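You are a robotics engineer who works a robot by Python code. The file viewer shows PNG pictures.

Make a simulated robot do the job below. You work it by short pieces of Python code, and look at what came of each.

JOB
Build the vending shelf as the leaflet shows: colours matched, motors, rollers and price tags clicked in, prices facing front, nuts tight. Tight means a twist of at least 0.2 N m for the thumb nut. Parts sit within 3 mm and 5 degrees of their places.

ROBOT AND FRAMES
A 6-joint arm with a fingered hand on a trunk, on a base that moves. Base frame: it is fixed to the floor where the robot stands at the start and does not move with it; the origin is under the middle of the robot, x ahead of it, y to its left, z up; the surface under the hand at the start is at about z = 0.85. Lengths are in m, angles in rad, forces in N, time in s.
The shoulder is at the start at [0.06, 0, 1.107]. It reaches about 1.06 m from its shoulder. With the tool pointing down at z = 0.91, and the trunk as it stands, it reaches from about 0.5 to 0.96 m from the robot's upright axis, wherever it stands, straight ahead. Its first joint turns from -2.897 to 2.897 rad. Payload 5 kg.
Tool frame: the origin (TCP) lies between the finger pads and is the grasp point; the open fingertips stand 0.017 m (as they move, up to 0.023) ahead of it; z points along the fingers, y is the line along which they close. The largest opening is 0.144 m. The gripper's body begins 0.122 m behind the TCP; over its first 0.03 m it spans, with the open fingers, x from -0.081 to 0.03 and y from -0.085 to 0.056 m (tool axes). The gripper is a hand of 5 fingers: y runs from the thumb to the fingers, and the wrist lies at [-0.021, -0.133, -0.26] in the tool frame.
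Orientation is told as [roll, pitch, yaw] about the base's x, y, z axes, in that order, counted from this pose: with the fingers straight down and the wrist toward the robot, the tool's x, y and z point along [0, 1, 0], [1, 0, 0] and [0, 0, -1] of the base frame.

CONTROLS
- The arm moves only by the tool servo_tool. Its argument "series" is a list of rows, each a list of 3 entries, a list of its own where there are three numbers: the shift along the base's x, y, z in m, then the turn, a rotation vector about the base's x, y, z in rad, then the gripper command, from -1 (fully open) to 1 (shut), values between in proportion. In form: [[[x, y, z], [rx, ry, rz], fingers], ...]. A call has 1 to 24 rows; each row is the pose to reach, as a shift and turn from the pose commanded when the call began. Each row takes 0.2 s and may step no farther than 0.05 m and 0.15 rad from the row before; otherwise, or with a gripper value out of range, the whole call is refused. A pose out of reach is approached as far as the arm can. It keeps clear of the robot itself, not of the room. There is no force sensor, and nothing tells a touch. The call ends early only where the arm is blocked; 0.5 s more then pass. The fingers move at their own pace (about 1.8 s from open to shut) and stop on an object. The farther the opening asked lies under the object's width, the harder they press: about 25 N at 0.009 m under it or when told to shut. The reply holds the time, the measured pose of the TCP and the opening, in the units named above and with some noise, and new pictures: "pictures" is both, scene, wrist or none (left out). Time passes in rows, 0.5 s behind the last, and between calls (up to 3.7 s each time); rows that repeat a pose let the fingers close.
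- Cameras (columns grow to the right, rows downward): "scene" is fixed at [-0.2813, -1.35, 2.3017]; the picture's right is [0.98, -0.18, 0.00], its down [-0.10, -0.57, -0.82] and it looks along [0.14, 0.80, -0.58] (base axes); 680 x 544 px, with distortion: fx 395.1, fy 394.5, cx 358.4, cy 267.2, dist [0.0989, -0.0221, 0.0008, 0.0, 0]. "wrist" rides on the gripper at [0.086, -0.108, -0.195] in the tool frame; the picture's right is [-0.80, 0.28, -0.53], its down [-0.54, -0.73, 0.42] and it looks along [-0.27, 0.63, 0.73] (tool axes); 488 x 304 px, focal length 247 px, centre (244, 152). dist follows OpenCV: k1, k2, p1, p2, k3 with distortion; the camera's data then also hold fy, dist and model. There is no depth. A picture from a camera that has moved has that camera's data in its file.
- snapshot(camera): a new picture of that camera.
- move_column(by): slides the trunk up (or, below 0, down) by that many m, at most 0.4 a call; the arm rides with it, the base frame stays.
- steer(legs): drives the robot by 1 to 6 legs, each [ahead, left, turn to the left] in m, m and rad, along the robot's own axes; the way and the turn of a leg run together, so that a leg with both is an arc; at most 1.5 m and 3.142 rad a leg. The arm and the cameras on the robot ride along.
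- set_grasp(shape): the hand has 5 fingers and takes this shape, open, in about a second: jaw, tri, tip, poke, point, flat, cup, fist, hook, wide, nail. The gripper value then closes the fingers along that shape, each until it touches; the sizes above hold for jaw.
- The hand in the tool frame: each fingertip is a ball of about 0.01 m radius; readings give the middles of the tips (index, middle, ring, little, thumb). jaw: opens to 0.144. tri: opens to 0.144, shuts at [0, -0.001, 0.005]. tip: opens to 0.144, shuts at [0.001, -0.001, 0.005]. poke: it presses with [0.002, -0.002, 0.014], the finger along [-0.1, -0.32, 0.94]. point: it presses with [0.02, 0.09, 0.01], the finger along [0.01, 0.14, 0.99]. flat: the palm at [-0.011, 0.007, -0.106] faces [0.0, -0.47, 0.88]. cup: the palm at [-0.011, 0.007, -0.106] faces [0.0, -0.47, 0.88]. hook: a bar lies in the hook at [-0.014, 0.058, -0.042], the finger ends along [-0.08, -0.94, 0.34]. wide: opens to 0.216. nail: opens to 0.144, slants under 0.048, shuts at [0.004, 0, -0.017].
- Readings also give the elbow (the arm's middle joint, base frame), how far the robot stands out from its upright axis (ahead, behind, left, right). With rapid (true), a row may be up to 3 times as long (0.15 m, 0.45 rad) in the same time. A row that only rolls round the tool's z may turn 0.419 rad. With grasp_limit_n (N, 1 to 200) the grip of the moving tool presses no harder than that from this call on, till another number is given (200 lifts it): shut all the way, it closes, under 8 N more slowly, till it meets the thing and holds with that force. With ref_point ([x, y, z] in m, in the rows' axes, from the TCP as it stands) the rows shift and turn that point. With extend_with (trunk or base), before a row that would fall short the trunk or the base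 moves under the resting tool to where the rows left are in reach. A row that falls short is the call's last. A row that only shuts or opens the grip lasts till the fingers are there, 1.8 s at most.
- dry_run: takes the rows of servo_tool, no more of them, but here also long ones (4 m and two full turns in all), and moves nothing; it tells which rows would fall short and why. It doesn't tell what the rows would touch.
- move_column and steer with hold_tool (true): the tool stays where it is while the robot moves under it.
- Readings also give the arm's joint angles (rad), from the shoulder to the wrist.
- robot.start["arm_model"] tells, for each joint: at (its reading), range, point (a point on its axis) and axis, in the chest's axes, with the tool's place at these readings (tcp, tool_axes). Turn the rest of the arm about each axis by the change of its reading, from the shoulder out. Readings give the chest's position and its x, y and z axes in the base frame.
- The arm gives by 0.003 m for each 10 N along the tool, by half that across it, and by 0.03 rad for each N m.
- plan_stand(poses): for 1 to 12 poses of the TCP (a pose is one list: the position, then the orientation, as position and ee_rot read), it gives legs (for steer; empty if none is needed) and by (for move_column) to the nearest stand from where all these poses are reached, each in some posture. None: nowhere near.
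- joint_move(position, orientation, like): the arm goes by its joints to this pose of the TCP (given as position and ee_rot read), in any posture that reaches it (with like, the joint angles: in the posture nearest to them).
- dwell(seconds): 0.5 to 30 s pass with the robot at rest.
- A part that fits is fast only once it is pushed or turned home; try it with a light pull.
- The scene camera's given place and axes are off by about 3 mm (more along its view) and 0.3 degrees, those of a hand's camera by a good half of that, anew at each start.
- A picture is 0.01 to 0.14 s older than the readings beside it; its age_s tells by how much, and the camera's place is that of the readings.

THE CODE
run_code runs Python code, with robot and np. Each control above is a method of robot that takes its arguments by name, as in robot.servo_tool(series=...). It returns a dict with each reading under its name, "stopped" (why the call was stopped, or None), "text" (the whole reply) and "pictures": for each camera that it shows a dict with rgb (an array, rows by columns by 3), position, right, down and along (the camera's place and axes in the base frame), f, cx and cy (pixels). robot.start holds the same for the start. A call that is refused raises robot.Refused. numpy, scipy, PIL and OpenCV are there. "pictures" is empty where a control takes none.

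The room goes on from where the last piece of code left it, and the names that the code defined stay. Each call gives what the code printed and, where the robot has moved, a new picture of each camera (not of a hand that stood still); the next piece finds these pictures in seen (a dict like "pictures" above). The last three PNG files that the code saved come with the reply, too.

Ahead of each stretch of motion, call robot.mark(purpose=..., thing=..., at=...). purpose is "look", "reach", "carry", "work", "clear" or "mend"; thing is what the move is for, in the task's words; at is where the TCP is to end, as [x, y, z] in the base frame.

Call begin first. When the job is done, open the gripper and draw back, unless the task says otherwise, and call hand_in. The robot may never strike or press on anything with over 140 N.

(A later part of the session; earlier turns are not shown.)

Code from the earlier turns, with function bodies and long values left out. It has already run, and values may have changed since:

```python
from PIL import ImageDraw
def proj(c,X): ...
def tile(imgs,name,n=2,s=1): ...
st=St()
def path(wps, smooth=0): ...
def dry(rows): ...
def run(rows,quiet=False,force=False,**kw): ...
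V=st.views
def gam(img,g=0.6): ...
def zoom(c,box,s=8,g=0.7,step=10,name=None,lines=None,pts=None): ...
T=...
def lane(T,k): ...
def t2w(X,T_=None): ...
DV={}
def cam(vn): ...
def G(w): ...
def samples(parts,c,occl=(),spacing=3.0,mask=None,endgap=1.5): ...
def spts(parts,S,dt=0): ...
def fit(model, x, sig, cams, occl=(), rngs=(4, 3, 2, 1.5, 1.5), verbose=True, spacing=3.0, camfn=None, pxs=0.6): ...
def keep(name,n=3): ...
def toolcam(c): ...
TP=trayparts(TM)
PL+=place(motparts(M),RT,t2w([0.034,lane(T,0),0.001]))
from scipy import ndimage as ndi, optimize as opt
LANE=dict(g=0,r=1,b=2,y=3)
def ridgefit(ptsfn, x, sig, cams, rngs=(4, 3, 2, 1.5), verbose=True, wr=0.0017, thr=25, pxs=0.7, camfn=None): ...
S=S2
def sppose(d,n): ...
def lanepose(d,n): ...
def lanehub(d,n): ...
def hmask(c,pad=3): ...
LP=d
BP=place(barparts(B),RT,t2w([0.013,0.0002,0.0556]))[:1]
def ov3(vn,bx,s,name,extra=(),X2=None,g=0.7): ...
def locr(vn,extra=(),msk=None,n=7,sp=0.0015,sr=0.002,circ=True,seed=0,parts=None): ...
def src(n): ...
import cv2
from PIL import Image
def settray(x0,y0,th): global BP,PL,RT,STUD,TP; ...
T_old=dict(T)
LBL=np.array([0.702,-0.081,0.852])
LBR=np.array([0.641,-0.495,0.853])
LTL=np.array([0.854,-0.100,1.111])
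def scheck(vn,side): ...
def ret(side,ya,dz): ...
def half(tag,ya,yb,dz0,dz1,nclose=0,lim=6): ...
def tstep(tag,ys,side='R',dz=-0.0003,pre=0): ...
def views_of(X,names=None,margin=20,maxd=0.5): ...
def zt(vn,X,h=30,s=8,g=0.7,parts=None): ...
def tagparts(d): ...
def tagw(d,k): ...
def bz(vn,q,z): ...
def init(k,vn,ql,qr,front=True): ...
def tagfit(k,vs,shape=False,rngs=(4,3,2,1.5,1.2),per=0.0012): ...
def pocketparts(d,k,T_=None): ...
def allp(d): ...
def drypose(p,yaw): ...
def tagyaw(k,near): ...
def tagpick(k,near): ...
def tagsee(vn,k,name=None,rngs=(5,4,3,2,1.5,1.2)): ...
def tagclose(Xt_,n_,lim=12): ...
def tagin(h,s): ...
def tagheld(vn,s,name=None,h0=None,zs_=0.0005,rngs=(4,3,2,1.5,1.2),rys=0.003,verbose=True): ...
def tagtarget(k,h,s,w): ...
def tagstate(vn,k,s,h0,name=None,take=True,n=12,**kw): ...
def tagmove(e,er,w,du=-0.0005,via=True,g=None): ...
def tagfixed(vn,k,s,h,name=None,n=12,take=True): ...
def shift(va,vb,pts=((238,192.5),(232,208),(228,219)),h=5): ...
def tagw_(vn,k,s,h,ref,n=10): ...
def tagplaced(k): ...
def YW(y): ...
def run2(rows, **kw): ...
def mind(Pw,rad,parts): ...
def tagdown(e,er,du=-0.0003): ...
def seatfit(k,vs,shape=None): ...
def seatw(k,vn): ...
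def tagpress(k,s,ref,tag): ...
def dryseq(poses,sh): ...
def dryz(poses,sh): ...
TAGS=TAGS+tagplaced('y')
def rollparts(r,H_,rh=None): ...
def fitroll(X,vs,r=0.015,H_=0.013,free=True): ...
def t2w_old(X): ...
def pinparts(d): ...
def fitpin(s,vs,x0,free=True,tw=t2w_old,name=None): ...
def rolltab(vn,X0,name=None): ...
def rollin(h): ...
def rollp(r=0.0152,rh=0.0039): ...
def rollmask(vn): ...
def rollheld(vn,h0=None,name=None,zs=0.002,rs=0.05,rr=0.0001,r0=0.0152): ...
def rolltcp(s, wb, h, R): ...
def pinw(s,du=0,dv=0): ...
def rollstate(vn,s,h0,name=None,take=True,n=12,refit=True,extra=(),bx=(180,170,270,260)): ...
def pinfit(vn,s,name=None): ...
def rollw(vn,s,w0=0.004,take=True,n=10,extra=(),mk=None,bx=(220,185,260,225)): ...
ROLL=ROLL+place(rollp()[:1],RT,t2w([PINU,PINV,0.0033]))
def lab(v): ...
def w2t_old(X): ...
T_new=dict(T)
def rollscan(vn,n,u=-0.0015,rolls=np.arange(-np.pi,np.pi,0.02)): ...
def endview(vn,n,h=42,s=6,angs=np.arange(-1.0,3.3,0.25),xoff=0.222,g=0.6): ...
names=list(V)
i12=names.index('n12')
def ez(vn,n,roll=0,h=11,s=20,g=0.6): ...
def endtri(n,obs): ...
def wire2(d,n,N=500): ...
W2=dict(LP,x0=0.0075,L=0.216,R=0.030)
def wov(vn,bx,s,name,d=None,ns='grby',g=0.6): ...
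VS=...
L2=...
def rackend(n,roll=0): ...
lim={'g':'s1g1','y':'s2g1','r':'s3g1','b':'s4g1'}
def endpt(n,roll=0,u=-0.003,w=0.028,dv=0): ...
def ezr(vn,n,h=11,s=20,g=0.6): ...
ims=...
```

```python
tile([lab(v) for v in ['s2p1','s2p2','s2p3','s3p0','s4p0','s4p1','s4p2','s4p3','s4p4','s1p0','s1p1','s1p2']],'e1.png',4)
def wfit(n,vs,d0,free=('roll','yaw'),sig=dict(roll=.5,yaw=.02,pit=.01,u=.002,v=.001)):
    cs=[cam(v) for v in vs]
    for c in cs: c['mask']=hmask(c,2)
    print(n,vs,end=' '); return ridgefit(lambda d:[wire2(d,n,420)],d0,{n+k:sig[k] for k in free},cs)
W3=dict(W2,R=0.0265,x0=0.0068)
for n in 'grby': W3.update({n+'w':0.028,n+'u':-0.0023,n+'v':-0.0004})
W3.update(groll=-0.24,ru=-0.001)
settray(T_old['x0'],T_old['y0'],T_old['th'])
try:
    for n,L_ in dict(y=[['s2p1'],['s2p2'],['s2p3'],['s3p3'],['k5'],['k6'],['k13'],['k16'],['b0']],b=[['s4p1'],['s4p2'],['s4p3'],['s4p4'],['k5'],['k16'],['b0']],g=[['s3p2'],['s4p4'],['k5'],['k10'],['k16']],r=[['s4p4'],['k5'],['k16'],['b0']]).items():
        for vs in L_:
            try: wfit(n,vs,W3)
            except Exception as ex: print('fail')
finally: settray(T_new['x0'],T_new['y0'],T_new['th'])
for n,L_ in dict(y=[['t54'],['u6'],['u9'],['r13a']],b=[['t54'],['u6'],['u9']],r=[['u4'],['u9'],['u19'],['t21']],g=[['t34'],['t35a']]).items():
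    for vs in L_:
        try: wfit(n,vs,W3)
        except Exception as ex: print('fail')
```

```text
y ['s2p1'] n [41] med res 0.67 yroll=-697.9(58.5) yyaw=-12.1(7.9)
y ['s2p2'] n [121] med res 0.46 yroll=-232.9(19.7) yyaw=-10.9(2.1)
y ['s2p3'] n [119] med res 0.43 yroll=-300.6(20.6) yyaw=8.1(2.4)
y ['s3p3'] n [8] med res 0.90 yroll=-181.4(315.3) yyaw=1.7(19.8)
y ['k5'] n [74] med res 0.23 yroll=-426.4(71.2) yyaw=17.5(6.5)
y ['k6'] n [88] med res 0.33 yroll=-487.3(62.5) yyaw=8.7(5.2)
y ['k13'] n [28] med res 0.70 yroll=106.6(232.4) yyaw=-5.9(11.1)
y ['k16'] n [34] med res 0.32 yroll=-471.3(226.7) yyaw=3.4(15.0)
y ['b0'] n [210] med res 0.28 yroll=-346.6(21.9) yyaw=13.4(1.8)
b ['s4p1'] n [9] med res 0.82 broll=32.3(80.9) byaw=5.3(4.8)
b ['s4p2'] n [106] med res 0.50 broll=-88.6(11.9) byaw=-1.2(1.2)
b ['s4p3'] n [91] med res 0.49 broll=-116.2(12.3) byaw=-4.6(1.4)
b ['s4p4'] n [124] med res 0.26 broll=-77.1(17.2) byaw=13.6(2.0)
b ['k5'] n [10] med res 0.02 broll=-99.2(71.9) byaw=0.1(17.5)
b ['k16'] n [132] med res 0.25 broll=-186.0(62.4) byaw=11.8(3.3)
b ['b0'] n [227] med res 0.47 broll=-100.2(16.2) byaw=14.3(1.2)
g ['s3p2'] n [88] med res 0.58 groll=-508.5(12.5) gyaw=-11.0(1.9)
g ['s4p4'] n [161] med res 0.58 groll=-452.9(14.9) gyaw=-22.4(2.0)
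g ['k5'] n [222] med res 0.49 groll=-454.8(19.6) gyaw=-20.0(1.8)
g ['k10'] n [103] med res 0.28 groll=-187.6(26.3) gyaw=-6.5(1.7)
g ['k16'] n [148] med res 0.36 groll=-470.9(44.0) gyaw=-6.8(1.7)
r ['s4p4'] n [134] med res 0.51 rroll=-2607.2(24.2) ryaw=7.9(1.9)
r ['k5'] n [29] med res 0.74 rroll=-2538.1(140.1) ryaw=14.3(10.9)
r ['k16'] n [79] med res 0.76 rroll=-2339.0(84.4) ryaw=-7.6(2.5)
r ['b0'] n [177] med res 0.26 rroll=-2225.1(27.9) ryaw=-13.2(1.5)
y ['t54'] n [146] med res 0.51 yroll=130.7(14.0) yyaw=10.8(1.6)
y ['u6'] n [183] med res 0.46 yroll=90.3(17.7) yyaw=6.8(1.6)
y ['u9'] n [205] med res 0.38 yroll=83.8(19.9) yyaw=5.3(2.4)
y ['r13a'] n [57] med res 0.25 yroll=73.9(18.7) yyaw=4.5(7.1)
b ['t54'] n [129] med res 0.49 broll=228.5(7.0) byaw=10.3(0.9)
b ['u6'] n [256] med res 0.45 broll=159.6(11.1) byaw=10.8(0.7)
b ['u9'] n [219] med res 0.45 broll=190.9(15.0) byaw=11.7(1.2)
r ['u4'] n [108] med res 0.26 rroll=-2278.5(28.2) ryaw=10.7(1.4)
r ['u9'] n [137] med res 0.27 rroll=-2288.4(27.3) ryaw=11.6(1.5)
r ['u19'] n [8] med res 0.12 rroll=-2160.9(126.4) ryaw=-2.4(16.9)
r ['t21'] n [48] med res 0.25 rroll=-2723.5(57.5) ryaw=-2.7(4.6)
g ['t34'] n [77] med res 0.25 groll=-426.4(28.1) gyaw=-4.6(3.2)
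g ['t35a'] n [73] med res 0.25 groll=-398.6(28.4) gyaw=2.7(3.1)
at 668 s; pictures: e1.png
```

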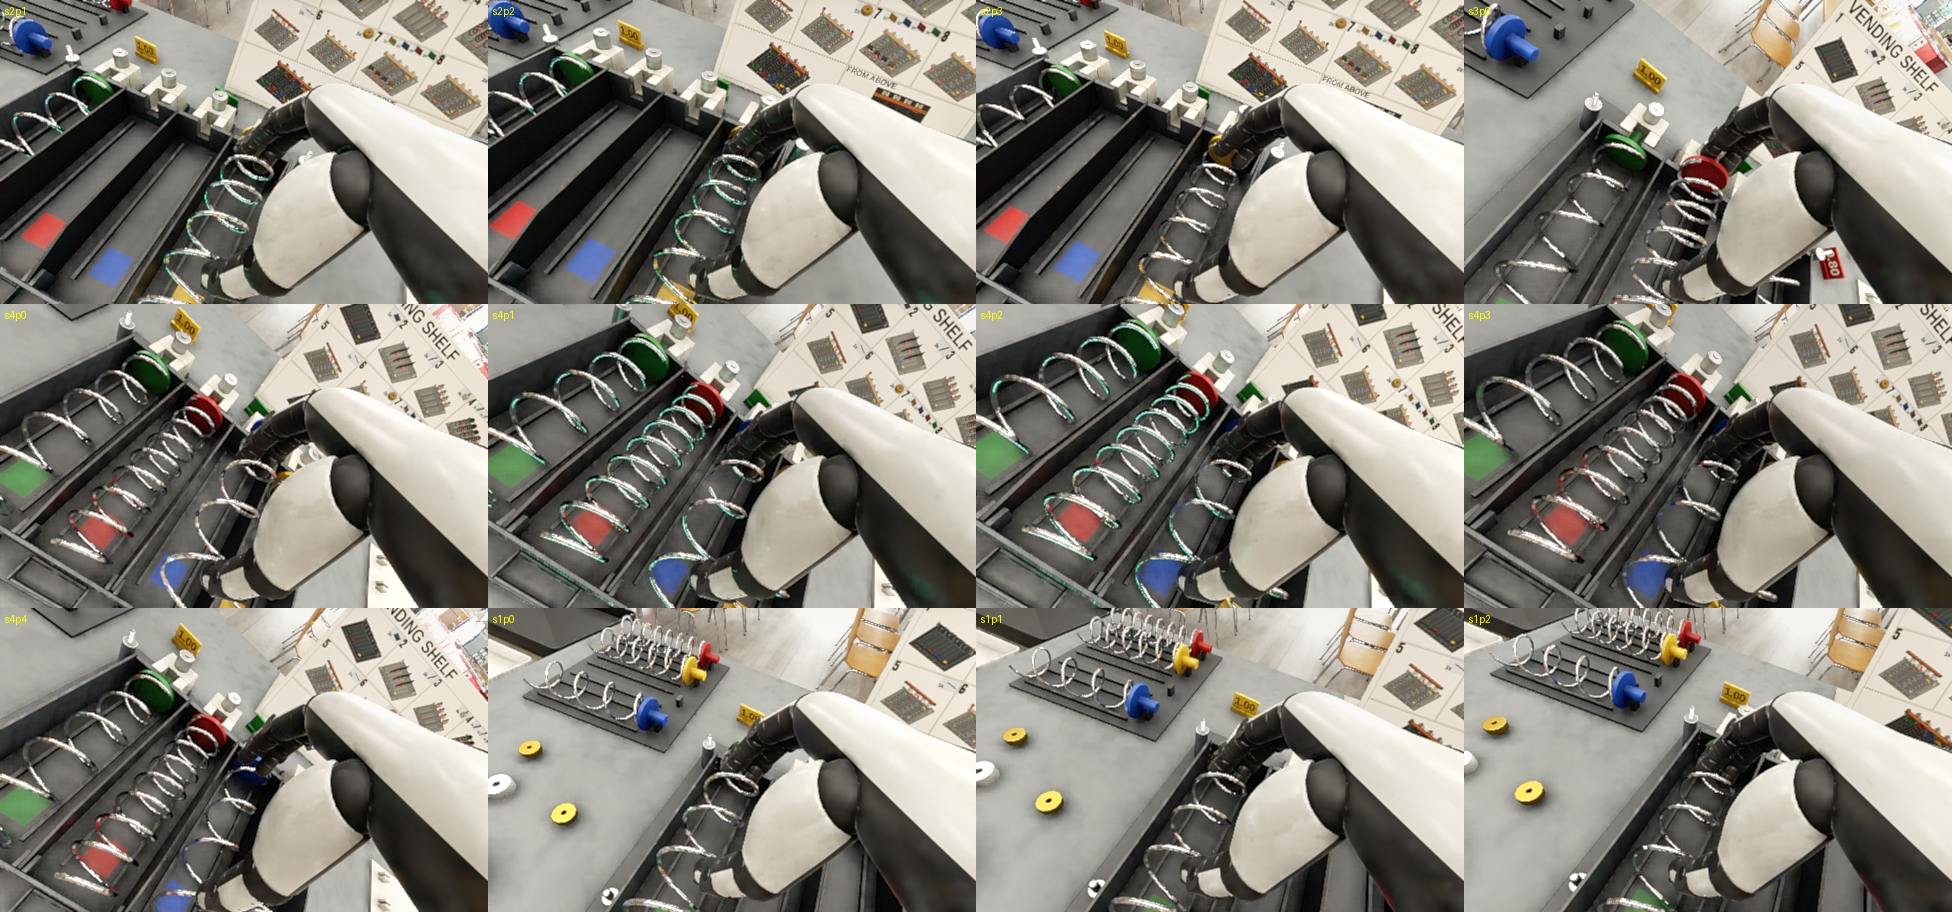

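```python
def hubfit(n,vs,d0=None,show=None):
    cs=[cam(v) for v in vs]
    for c in cs: c['mask']=hmask(c,2)
    d=dict(d0 or W3); d[n+'yaw']=0.0
    print(n,vs,end=' '); d=fit(lambda d:lanehub(d,n)[:1],d,{n+'u':.003,n+'v':.0006,n+'w':.0003},cs,occl=TP+PL+(BP if T['th']>-0.1 else []),rngs=(3,2,1.5,1.2),spacing=1.0)
    if show is not None:
        for v,c in zip(vs,cs):
            q=proj(c,lanepose(d,n)[1]+[0,0,0.005]); P_=lanehub(d,n)[:1]; im=Image.fromarray(zoom(c,(int(q[0])-35,int(q[1])-30,int(q[0])+35,int(q[1])+30),6,0.7,pts=spts(P_,samples(P_,c,TP+PL+(BP if T['th']>-0.1 else []),1.5,None,0.3)))); ImageDraw.Draw(im).text((5,345),v+' '+n,fill=(255,255,0)); show.append(np.array(im))
    return d
ims=[]
settray(T_old['x0'],T_old['y0'],T_old['th'])
try:
    for n in 'grby': print(n,[(v[0],v[1],v[2],v[3]) for v in views_of(t2w([-0.005,lane(T,LANE[n]),0.05]),names[names.index('k10'):names.index('n11e')],margin=15,maxd=0.45)])
    for n in 'rby': hubfit(n,['b0'],show=ims)
    hubfit('g',['k10'],show=ims)
finally: settray(T_new['x0'],T_new['y0'],T_new['th'])
for n,vs in dict(r=['r14a','r7','u4','u9'],b=['r13a','r15','u9'],y=['r13a','r15','u9'],g=['t50','t52']).items():
    for v in vs: hubfit(n,[v],show=ims)
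tile(ims,'e2.png',4)
```

```text
g [('b10', 0.23, 14, 65), ('n10', 0.23, 72, 69), ('b5', 0.24, 14, 65), ('b6', 0.24, 15, 65), ('b7', 0.24, 15, 65), ('b8', 0.24, 15, 65), ('b9', 0.24, 14, 65), ('n4', 0.24, 71, 71), ('n5', 0.24, 68, 71), ('n6', 0.24, 68, 71), ('n7', 0.24, 68, 70), ('n8', 0.24, 68, 70), ('b4', 0.25, 15, 66), ('b11', 0.26, 15, 67), ('n3', 0.26, 68, 73), ('k11', 0.42, -16, 9), ('k15', 0.42, -17, 9), ('k12', 0.43, -17, 9), ('k13', 0.43, -13, 5), ('k16', 0.43, -16, 11), ('k16b', 0.43, -16, 11), ('k14', 0.45, 4, 16)]
r [('b10', 0.23, -35, 64), ('b5', 0.24, -34, 64), ('b6', 0.24, -35, 65), ('b7', 0.24, -34, 64), ('b8', 0.24, -34, 64), ('b9', 0.24, -35, 64), ('b4', 0.25, -34, 66), ('b11', 0.26, -34, 67), ('n9', 0.34, -132, 41), ('k14', 0.44, -6, 16), ('b0', 0.44, 9, 33)]
b [('n9', 0.4, -123, 34), ('b0', 0.43, -3, 34)]
y [('b10', 0.31, -75, 41), ('b5', 0.32, -75, 43), ('b6', 0.32, -75, 43), ('b7', 0.32, -75, 42), ('b8', 0.32, -75, 42), ('b9', 0.32, -75, 42), ('b4', 0.33, -75, 44), ('b0', 0.43, -17, 34)]
r ['b0'] n [76] med res 0.27 ru=-2.8(0.5) rv=-0.3(0.3) rw=28.0(0.3)
b ['b0'] n [57] med res 0.22 bu=-0.5(0.5) bv=-1.0(0.3) bw=28.0(0.3)
y ['b0'] n [47] med res 0.26 yu=-0.5(0.6) yv=-0.6(0.3) yw=28.1(0.3)
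g ['k10'] n [35] med res 0.15 gu=-3.3(0.8) gv=-0.5(0.3) gw=28.0(0.3)
r ['r14a'] n [100] med res 0.34 ru=-1.2(0.2) rv=-0.1(0.3) rw=28.0(0.3)
r ['r7'] n [39] med res 0.37 ru=-1.1(0.2) rv=-0.3(0.5) rw=28.0(0.3)
r ['u4'] n [47] med res 0.29 ru=-1.6(0.4) rv=-1.0(0.3) rw=27.9(0.3)
r ['u9'] n [83] med res 0.23 ru=-2.0(0.4) rv=-1.3(0.3) rw=27.9(0.3)
b ['r13a'] n [203] med res 0.36 bu=-2.1(0.1) bv=-0.4(0.2) bw=27.8(0.3)
b ['r15'] n [150] med res 0.21 bu=-2.2(0.1) bv=-0.5(0.2) bw=28.0(0.3)
b ['u9'] n [76] med res 0.15 bu=-2.9(0.4) bv=-1.0(0.2) bw=28.0(0.3)
y ['r13a'] n [130] med res 0.25 yu=-2.5(0.1) yv=-0.6(0.2) yw=28.0(0.3)
y ['r15'] n [121] med res 0.21 yu=-2.6(0.1) yv=-0.7(0.2) yw=28.1(0.3)
y ['u9'] n [55] med res 0.21 yu=-3.0(0.4) yv=-0.5(0.2) yw=28.0(0.3)
g ['t50'] n [32] med res 0.39 gu=-2.0(0.5) gv=0.1(0.4) gw=27.9(0.3)
g ['t52'] n [30] med res 0.24 gu=-1.9(0.5) gv=-0.1(0.4) gw=28.0(0.3)
at 668 s; pictures: e2.png
```

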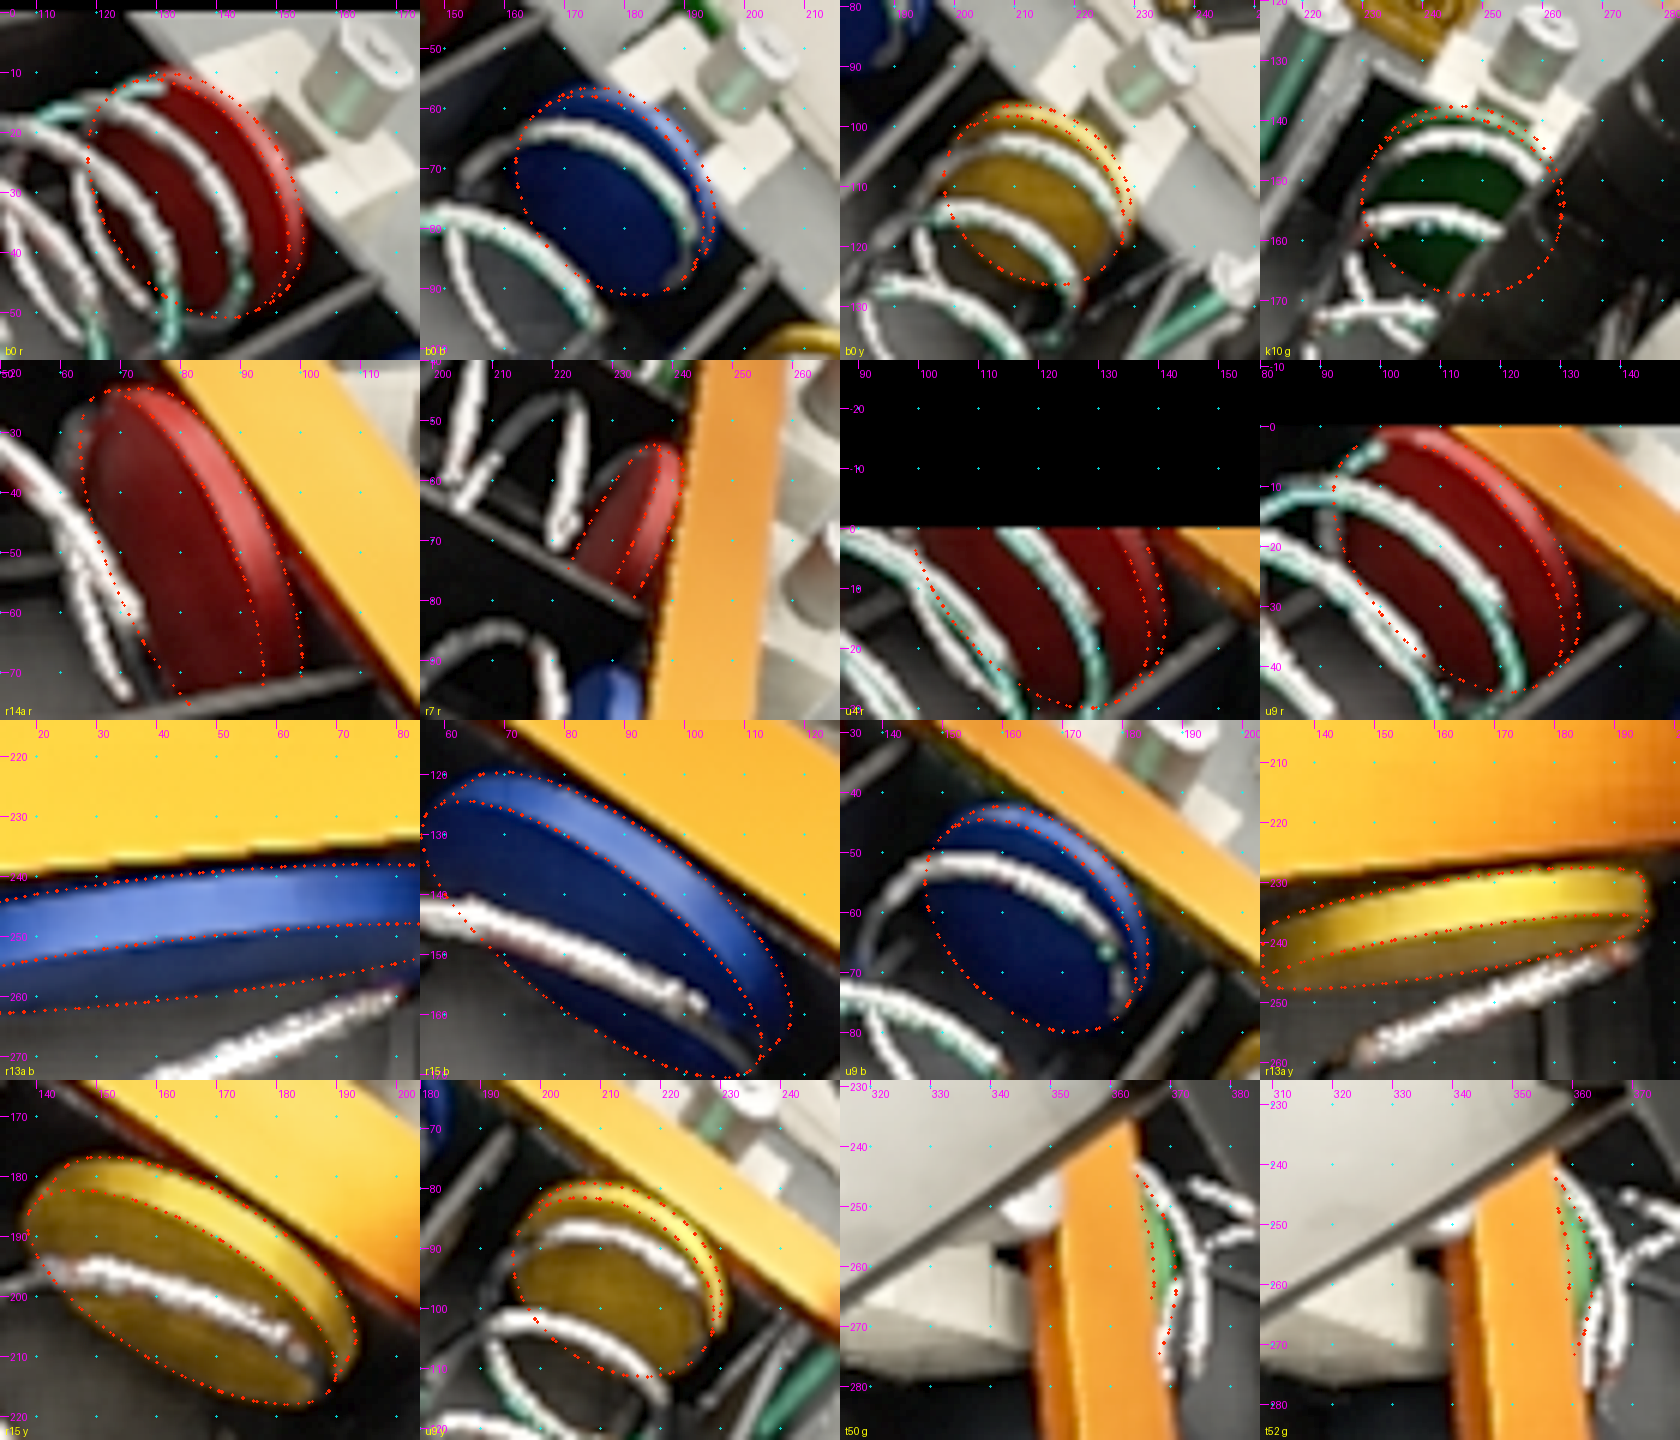

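```python
ex=(np.array(LBR)-np.array(LBL)); ey=(np.array(LTL)-np.array(LBL)); print(np.linalg.norm(ex),np.linalg.norm(ey))
Xc=np.array(LBL)+0.745*ex+0.148*ey
cand=views_of(Xc,margin=30,maxd=0.45); print(cand)
def lrect(vn,Wd=1000,Hd=820):
    c=cam(vn); ss,tt=np.meshgrid(np.linspace(0.62,0.865,Wd),np.linspace(0.285,0.01,Hd))
    Xs=np.array(LBL)+ss[...,None]*ex+tt[...,None]*ey; q=proj(c,Xs.reshape(-1,3)).reshape(Hd,Wd,2).astype(np.float32)-0.5
    return cv2.remap(V[vn]['rgb'],q[...,0],q[...,1],cv2.INTER_CUBIC)
tile([cv2.resize(lrect(v[0]),(480,394),interpolation=cv2.INTER_AREA) for v in cand[:16]],'e1.png',4)
```

```text
0.4184710264761468 0.3009086240040322
[('u2', 0.24, -39, 45, False), ('u3', 0.25, -39, 47, False), ('u1', 0.28, -38, 52, False), ('l2', 0.32, -14, 47, False), ('d1g0', 0.33, 5, 36, False), ('d1g1', 0.33, 5, 36, False), ('d1h', 0.36, 5, 43, False), ('d1g2', 0.37, 5, 45, False), ('d2g1', 0.38, 3, 29, False), ('d2g0', 0.4, 3, 30, False), ('d2g2', 0.42, 3, 37, False), ('r14a', 0.42, -39, 34, True), ('r14b', 0.42, -39, 34, False), ('d3g0', 0.44, 3, 28, False)]
at 668 s; pictures: e1.png
```

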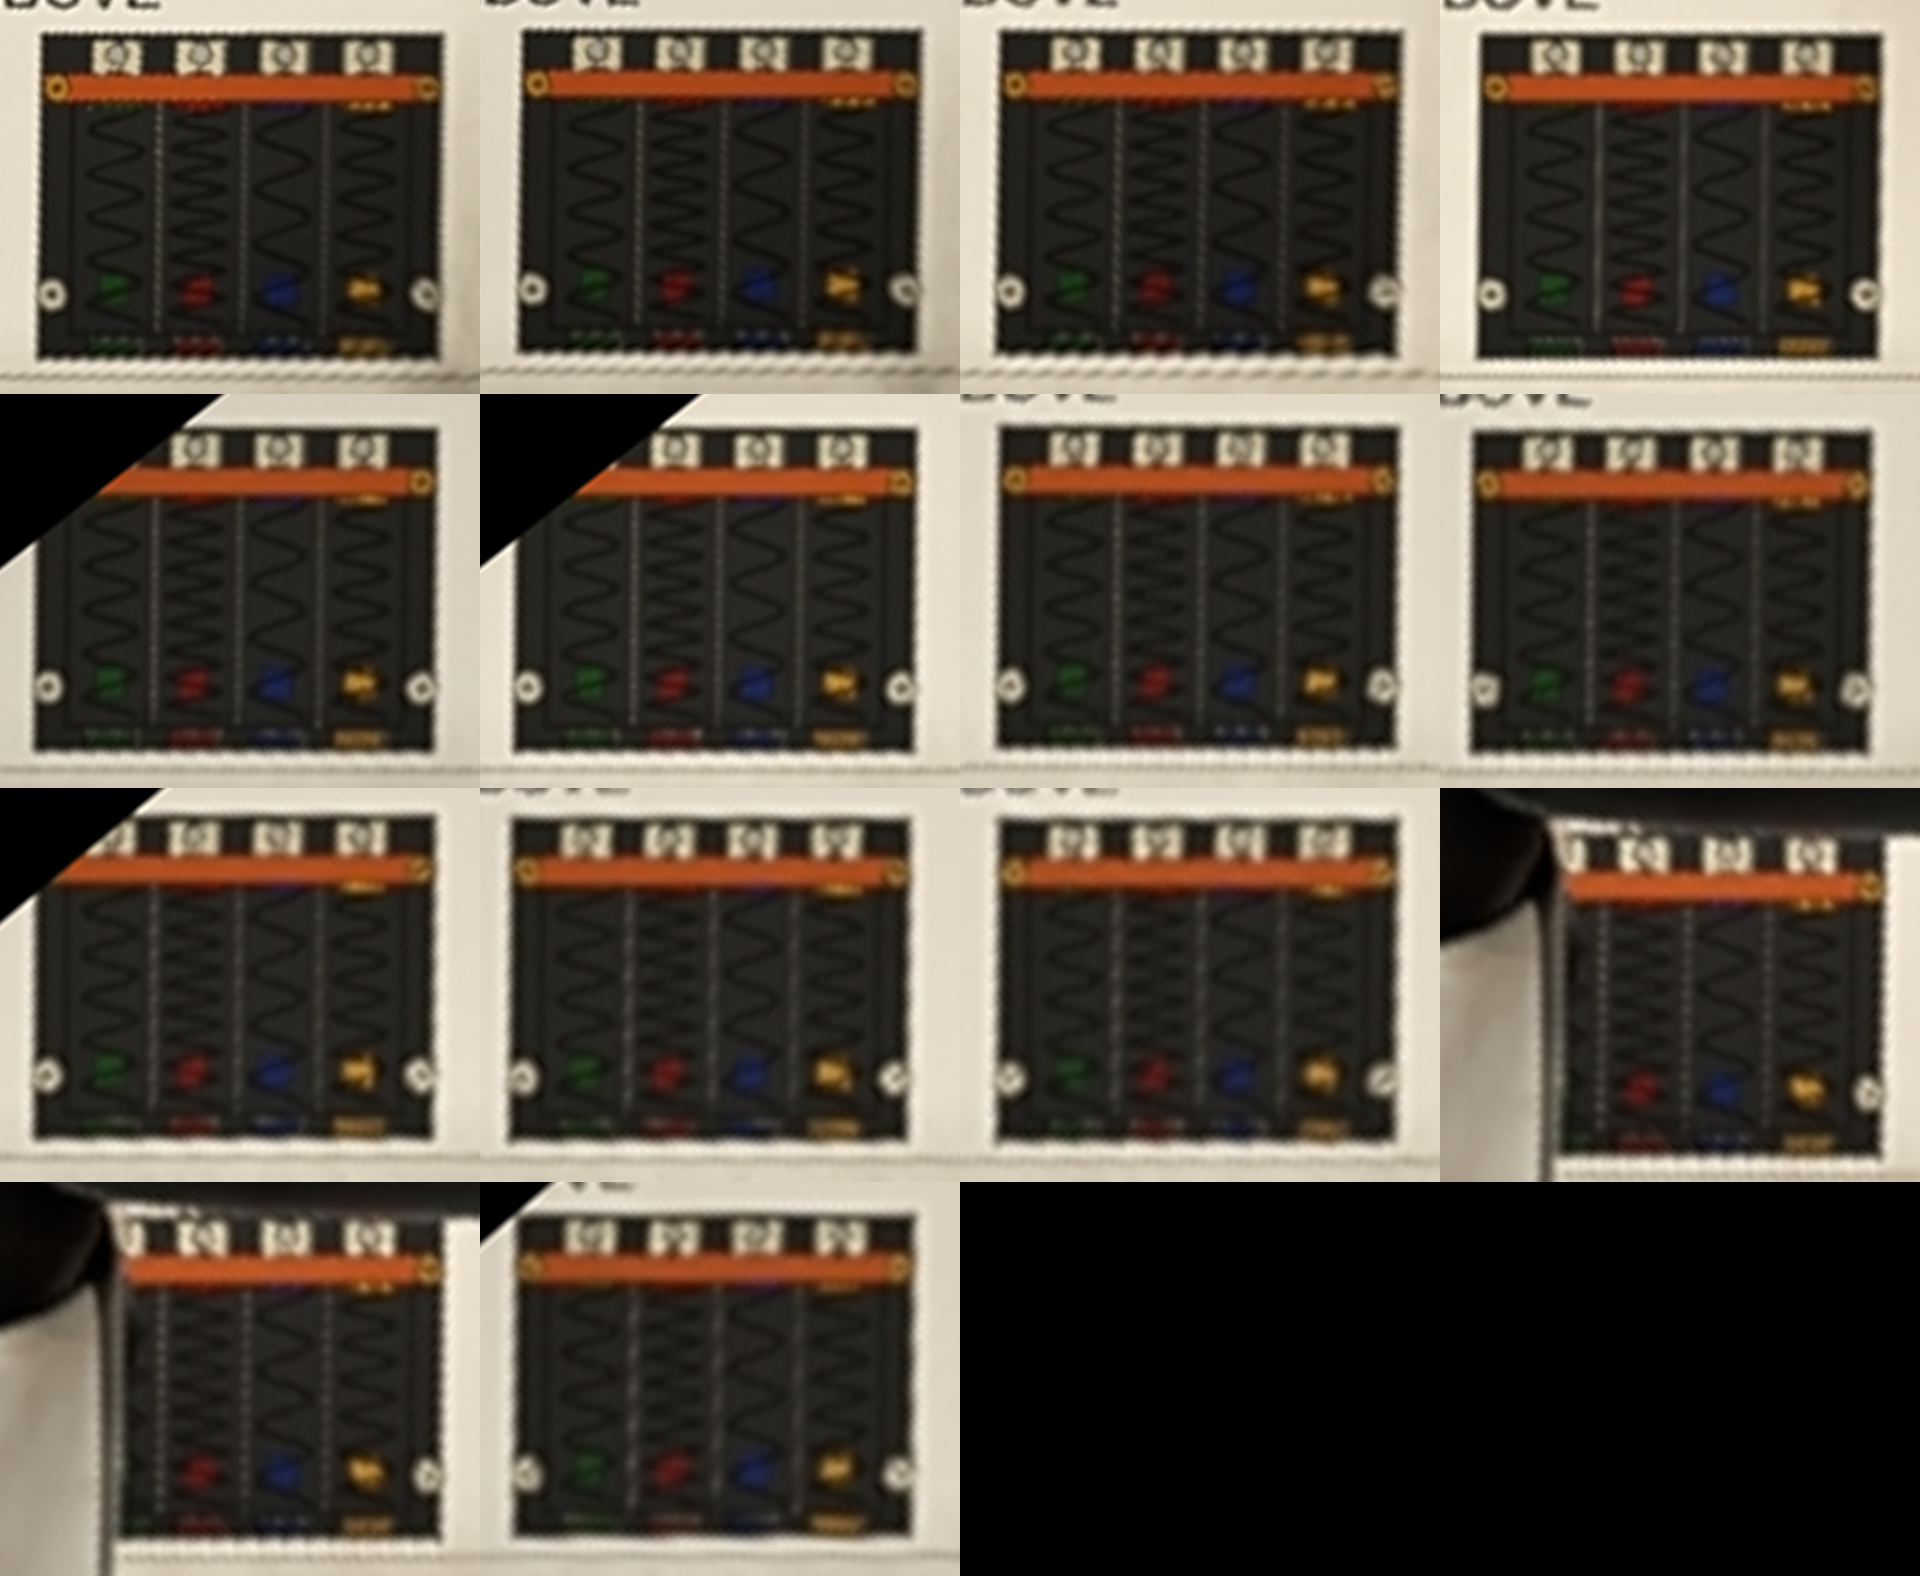

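```python
ref=lrect('l2'); rg_=ndi.gaussian_filter(ref.astype(np.float32).mean(2),5); acc=[]; 
for v in ['u2','u3','u1','l2','d1h','d1g2','d2g0','d2g2']:
    im=lrect(v); gi=ndi.gaussian_filter(im.astype(np.float32).mean(2),5); Wm=np.eye(3,dtype=np.float32)
    for sg in (12,0):
        a_,b_=(ndi.gaussian_filter(rg_,sg),ndi.gaussian_filter(gi,sg)) if sg else (rg_,gi)
        mk=np.zeros(gi.shape,np.uint8); mk[45:770,55:950]=1
        cc,Wm=cv2.findTransformECC(a_,b_,Wm,cv2.MOTION_HOMOGRAPHY,(3,100,1e-6),mk,1)
    w_=cv2.warpPerspective(im,Wm,(1000,820),flags=cv2.INTER_CUBIC|cv2.WARP_INVERSE_MAP).astype(np.float32); acc.append(w_); print(v,round(cc,4),end=' ')
wt=np.array([2,2,1.5,1.5,1,1,0.5,0.5]); LS=np.tensordot(wt/wt.sum(),np.array(acc),1)
Image.fromarray(gam(np.clip(LS,0,255).astype(np.uint8),0.5)).resize((1600,1312),Image.BICUBIC).save('e1.png')
```

```text
u2 0.9934 u3 0.9947 u1 0.9962 l2 1.0 d1h 0.9967 d1g2 0.9959 d2g0 0.9944 d2g2 0.992
at 668 s; pictures: e1.png
```

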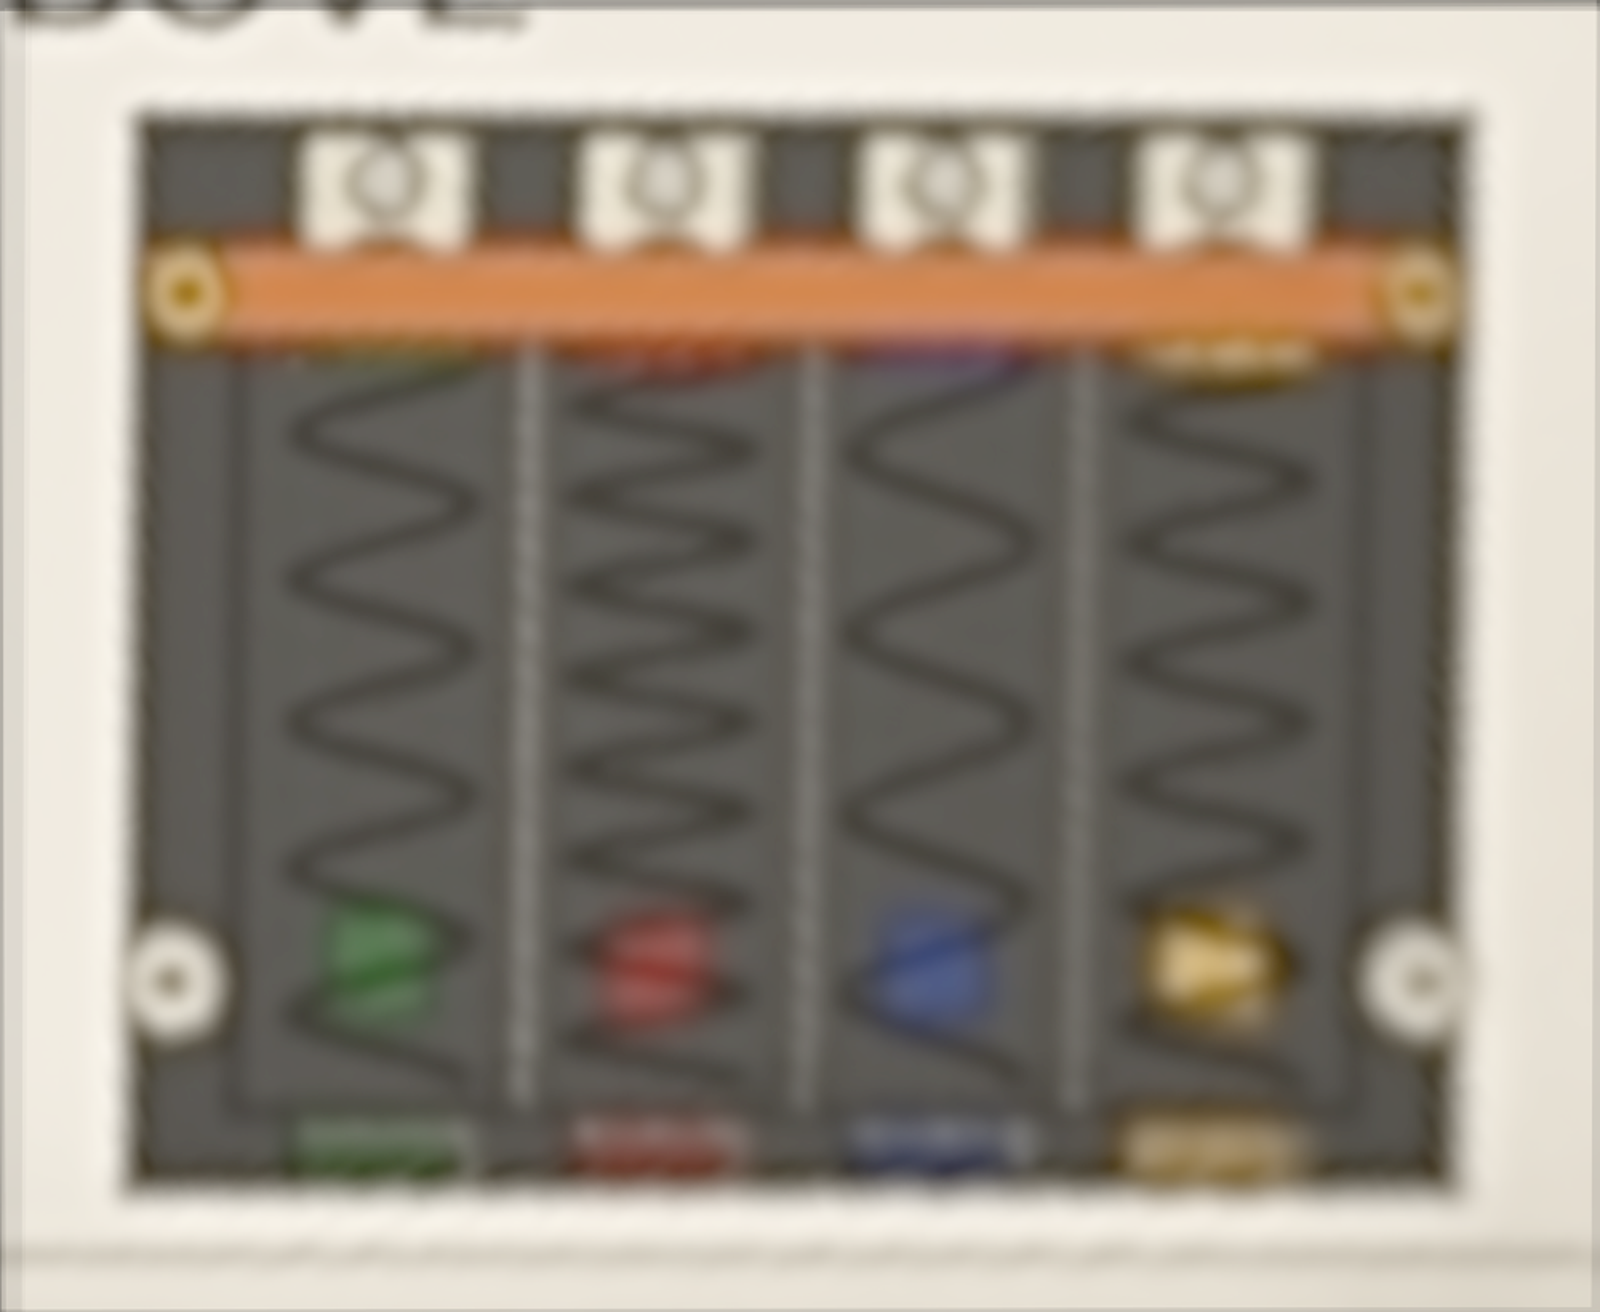

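```python
best=[]
Xk=np.array([t2w([u,v,w]) for u in(-0.26,-0.1,0.06) for v in(-0.2,-0.07,0.07,0.2) for w in (0.0,0.06)])
c0=dict(V['u19']); c0['tips']=[[0,0.076,0.005],[-0.012,-0.005,-0.07],[-0.035,-0.01,-0.08],[-0.05,-0.012,-0.09],[0,-0.079,0.004]]; mk=hmask(c0,2); ct=toolcam(V['u19'])
for x in (0.24,0.28,0.32):
  for y in (0.12,0.18,0.24):
    for z in (1.08,1.14):
      for ya in (-0.7,-0.9,-1.1,-1.3):
        p=np.array([x,y,z]); Xt=(Xk-p)@YW(ya); q=proj(ct,Xt); ok=(q[:,0]>2)&(q[:,0]<486)&(q[:,1]>2)&(q[:,1]<302); ok[ok]&=mk[q[ok,1].astype(int),q[ok,0].astype(int)]==0
        best.append((int(ok.sum()),x,y,z,ya))
best.sort(key=lambda t:(-t[0],-t[4])); print(best[:14])
for b_ in best[:8]:
    rows=path([(np.array(b_[1:4]),YW(b_[4]),-1,0.04,0.13)]); print(b_,len(rows),dry(rows))
```

```text
[(24, 0.24, 0.24, 1.14, -1.3), (23, 0.24, 0.12, 1.14, -0.9), (23, 0.24, 0.24, 1.08, -1.3), (22, 0.24, 0.12, 1.08, -0.9), (22, 0.24, 0.18, 1.14, -0.9), (22, 0.28, 0.12, 1.08, -1.1), (22, 0.28, 0.12, 1.14, -1.1), (22, 0.28, 0.18, 1.14, -1.1), (22, 0.32, 0.12, 1.14, -1.1), (22, 0.24, 0.12, 1.08, -1.3), (22, 0.24, 0.12, 1.14, -1.3), (22, 0.24, 0.18, 1.08, -1.3), (22, 0.24, 0.18, 1.14, -1.3), (21, 0.24, 0.18, 1.08, -0.9)]
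(24, 0.24, 0.24, 1.14, -1.3) 10 True
(23, 0.24, 0.12, 1.14, -0.9) 7 True
(23, 0.24, 0.24, 1.08, -1.3) 10 True
(22, 0.24, 0.12, 1.08, -0.9) 7 True
(22, 0.24, 0.18, 1.14, -0.9) 7 True
(22, 0.28, 0.12, 1.08, -1.1) 9 True
(22, 0.28, 0.12, 1.14, -1.1) 9 True
(22, 0.28, 0.18, 1.14, -1.1) 9 True
at 668 s; pictures: scene, wrist
```

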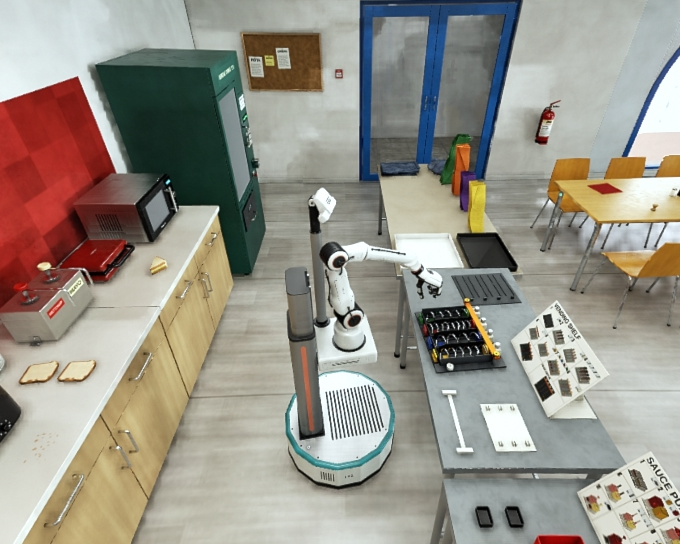

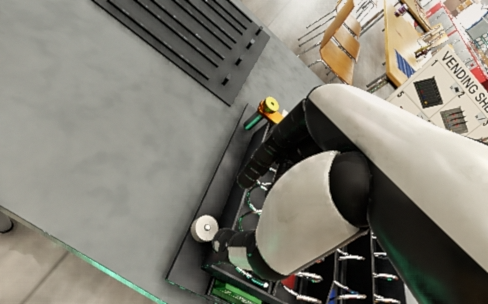

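```python
pe=np.array([0.245,0.14,1.11])
robot.mark(purpose='clear',thing='vending shelf',at=[float(x) for x in pe])
rows=path([(st.p+[-0.015,-0.003,0.04],YW(-0.28),G(0.07),0.025,0.13),(pe,YW(-1.0),-1,0.035,0.13)],smooth=2); print(len(rows))
run(rows,grasp_limit_n=200); keep('z0'); print(st.r['text'])
locr('z0',extra=TAGS+ROLL,n=10,circ=False)
ov3('z0',(0,0,300,304),3,'e1.png',extra=TAGS+ROLL)
sc=robot.snapshot(camera='scene')['pictures']['scene']['rgb']; Image.fromarray(sc[250:480,390:630]).resize((1440,1380),Image.BICUBIC).save('e2.png')
```

```text
8
t 670.4 pos [0.245, 0.1407, 1.1101] err mm [0.  0.7 0.1] rot err [ 0.    -0.002  0.002] w 0.1313 stopped None
time_s: 670.4
position: [0.245, 0.1407, 1.1101]
ee_rot: [0.002, -0.001, -0.998]
gripper_width: 0.1313
shape: tip
fingertips: [[0.0003, 0.0734, 0.0057], [-0.0118, -0.0049, -0.0668], [-0.0348, -0.0107, -0.079], [-0.0508, -0.0124, -0.0881], [-0.0005, -0.0779, 0.004]]
joint angles: [-0.609, -0.452, 0.0, 2.075, -1.253, 1.894, 1.042]
elbow: [-0.1804, -0.0029, 1.3558]
joints allow a turn about the tool's z of: [1.222, -0.349]
trunk travel left (down, up): [-0.427, 0.163]
robot x, y, heading: [-0.1449, 0.0675, 0.011]
stands out: [0.445, 0.319, 0.319, 0.319]
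chest position: [-0.1425, 0.0669, 1.0179]
chest axes: [[0.9998, 0.0175, 0.0], [-0.0175, 0.9998, -0.0005], [0.0, 0.0005, 1.0]]
locate 1510 [821, 818, 815, 801, 792, 784, 781, 748, 704, 681] [-1.1 -0.1  0.1 -0.5  2.4  0.3]
at 671 s; pictures: scene, wrist, e1.png, e2.png
```

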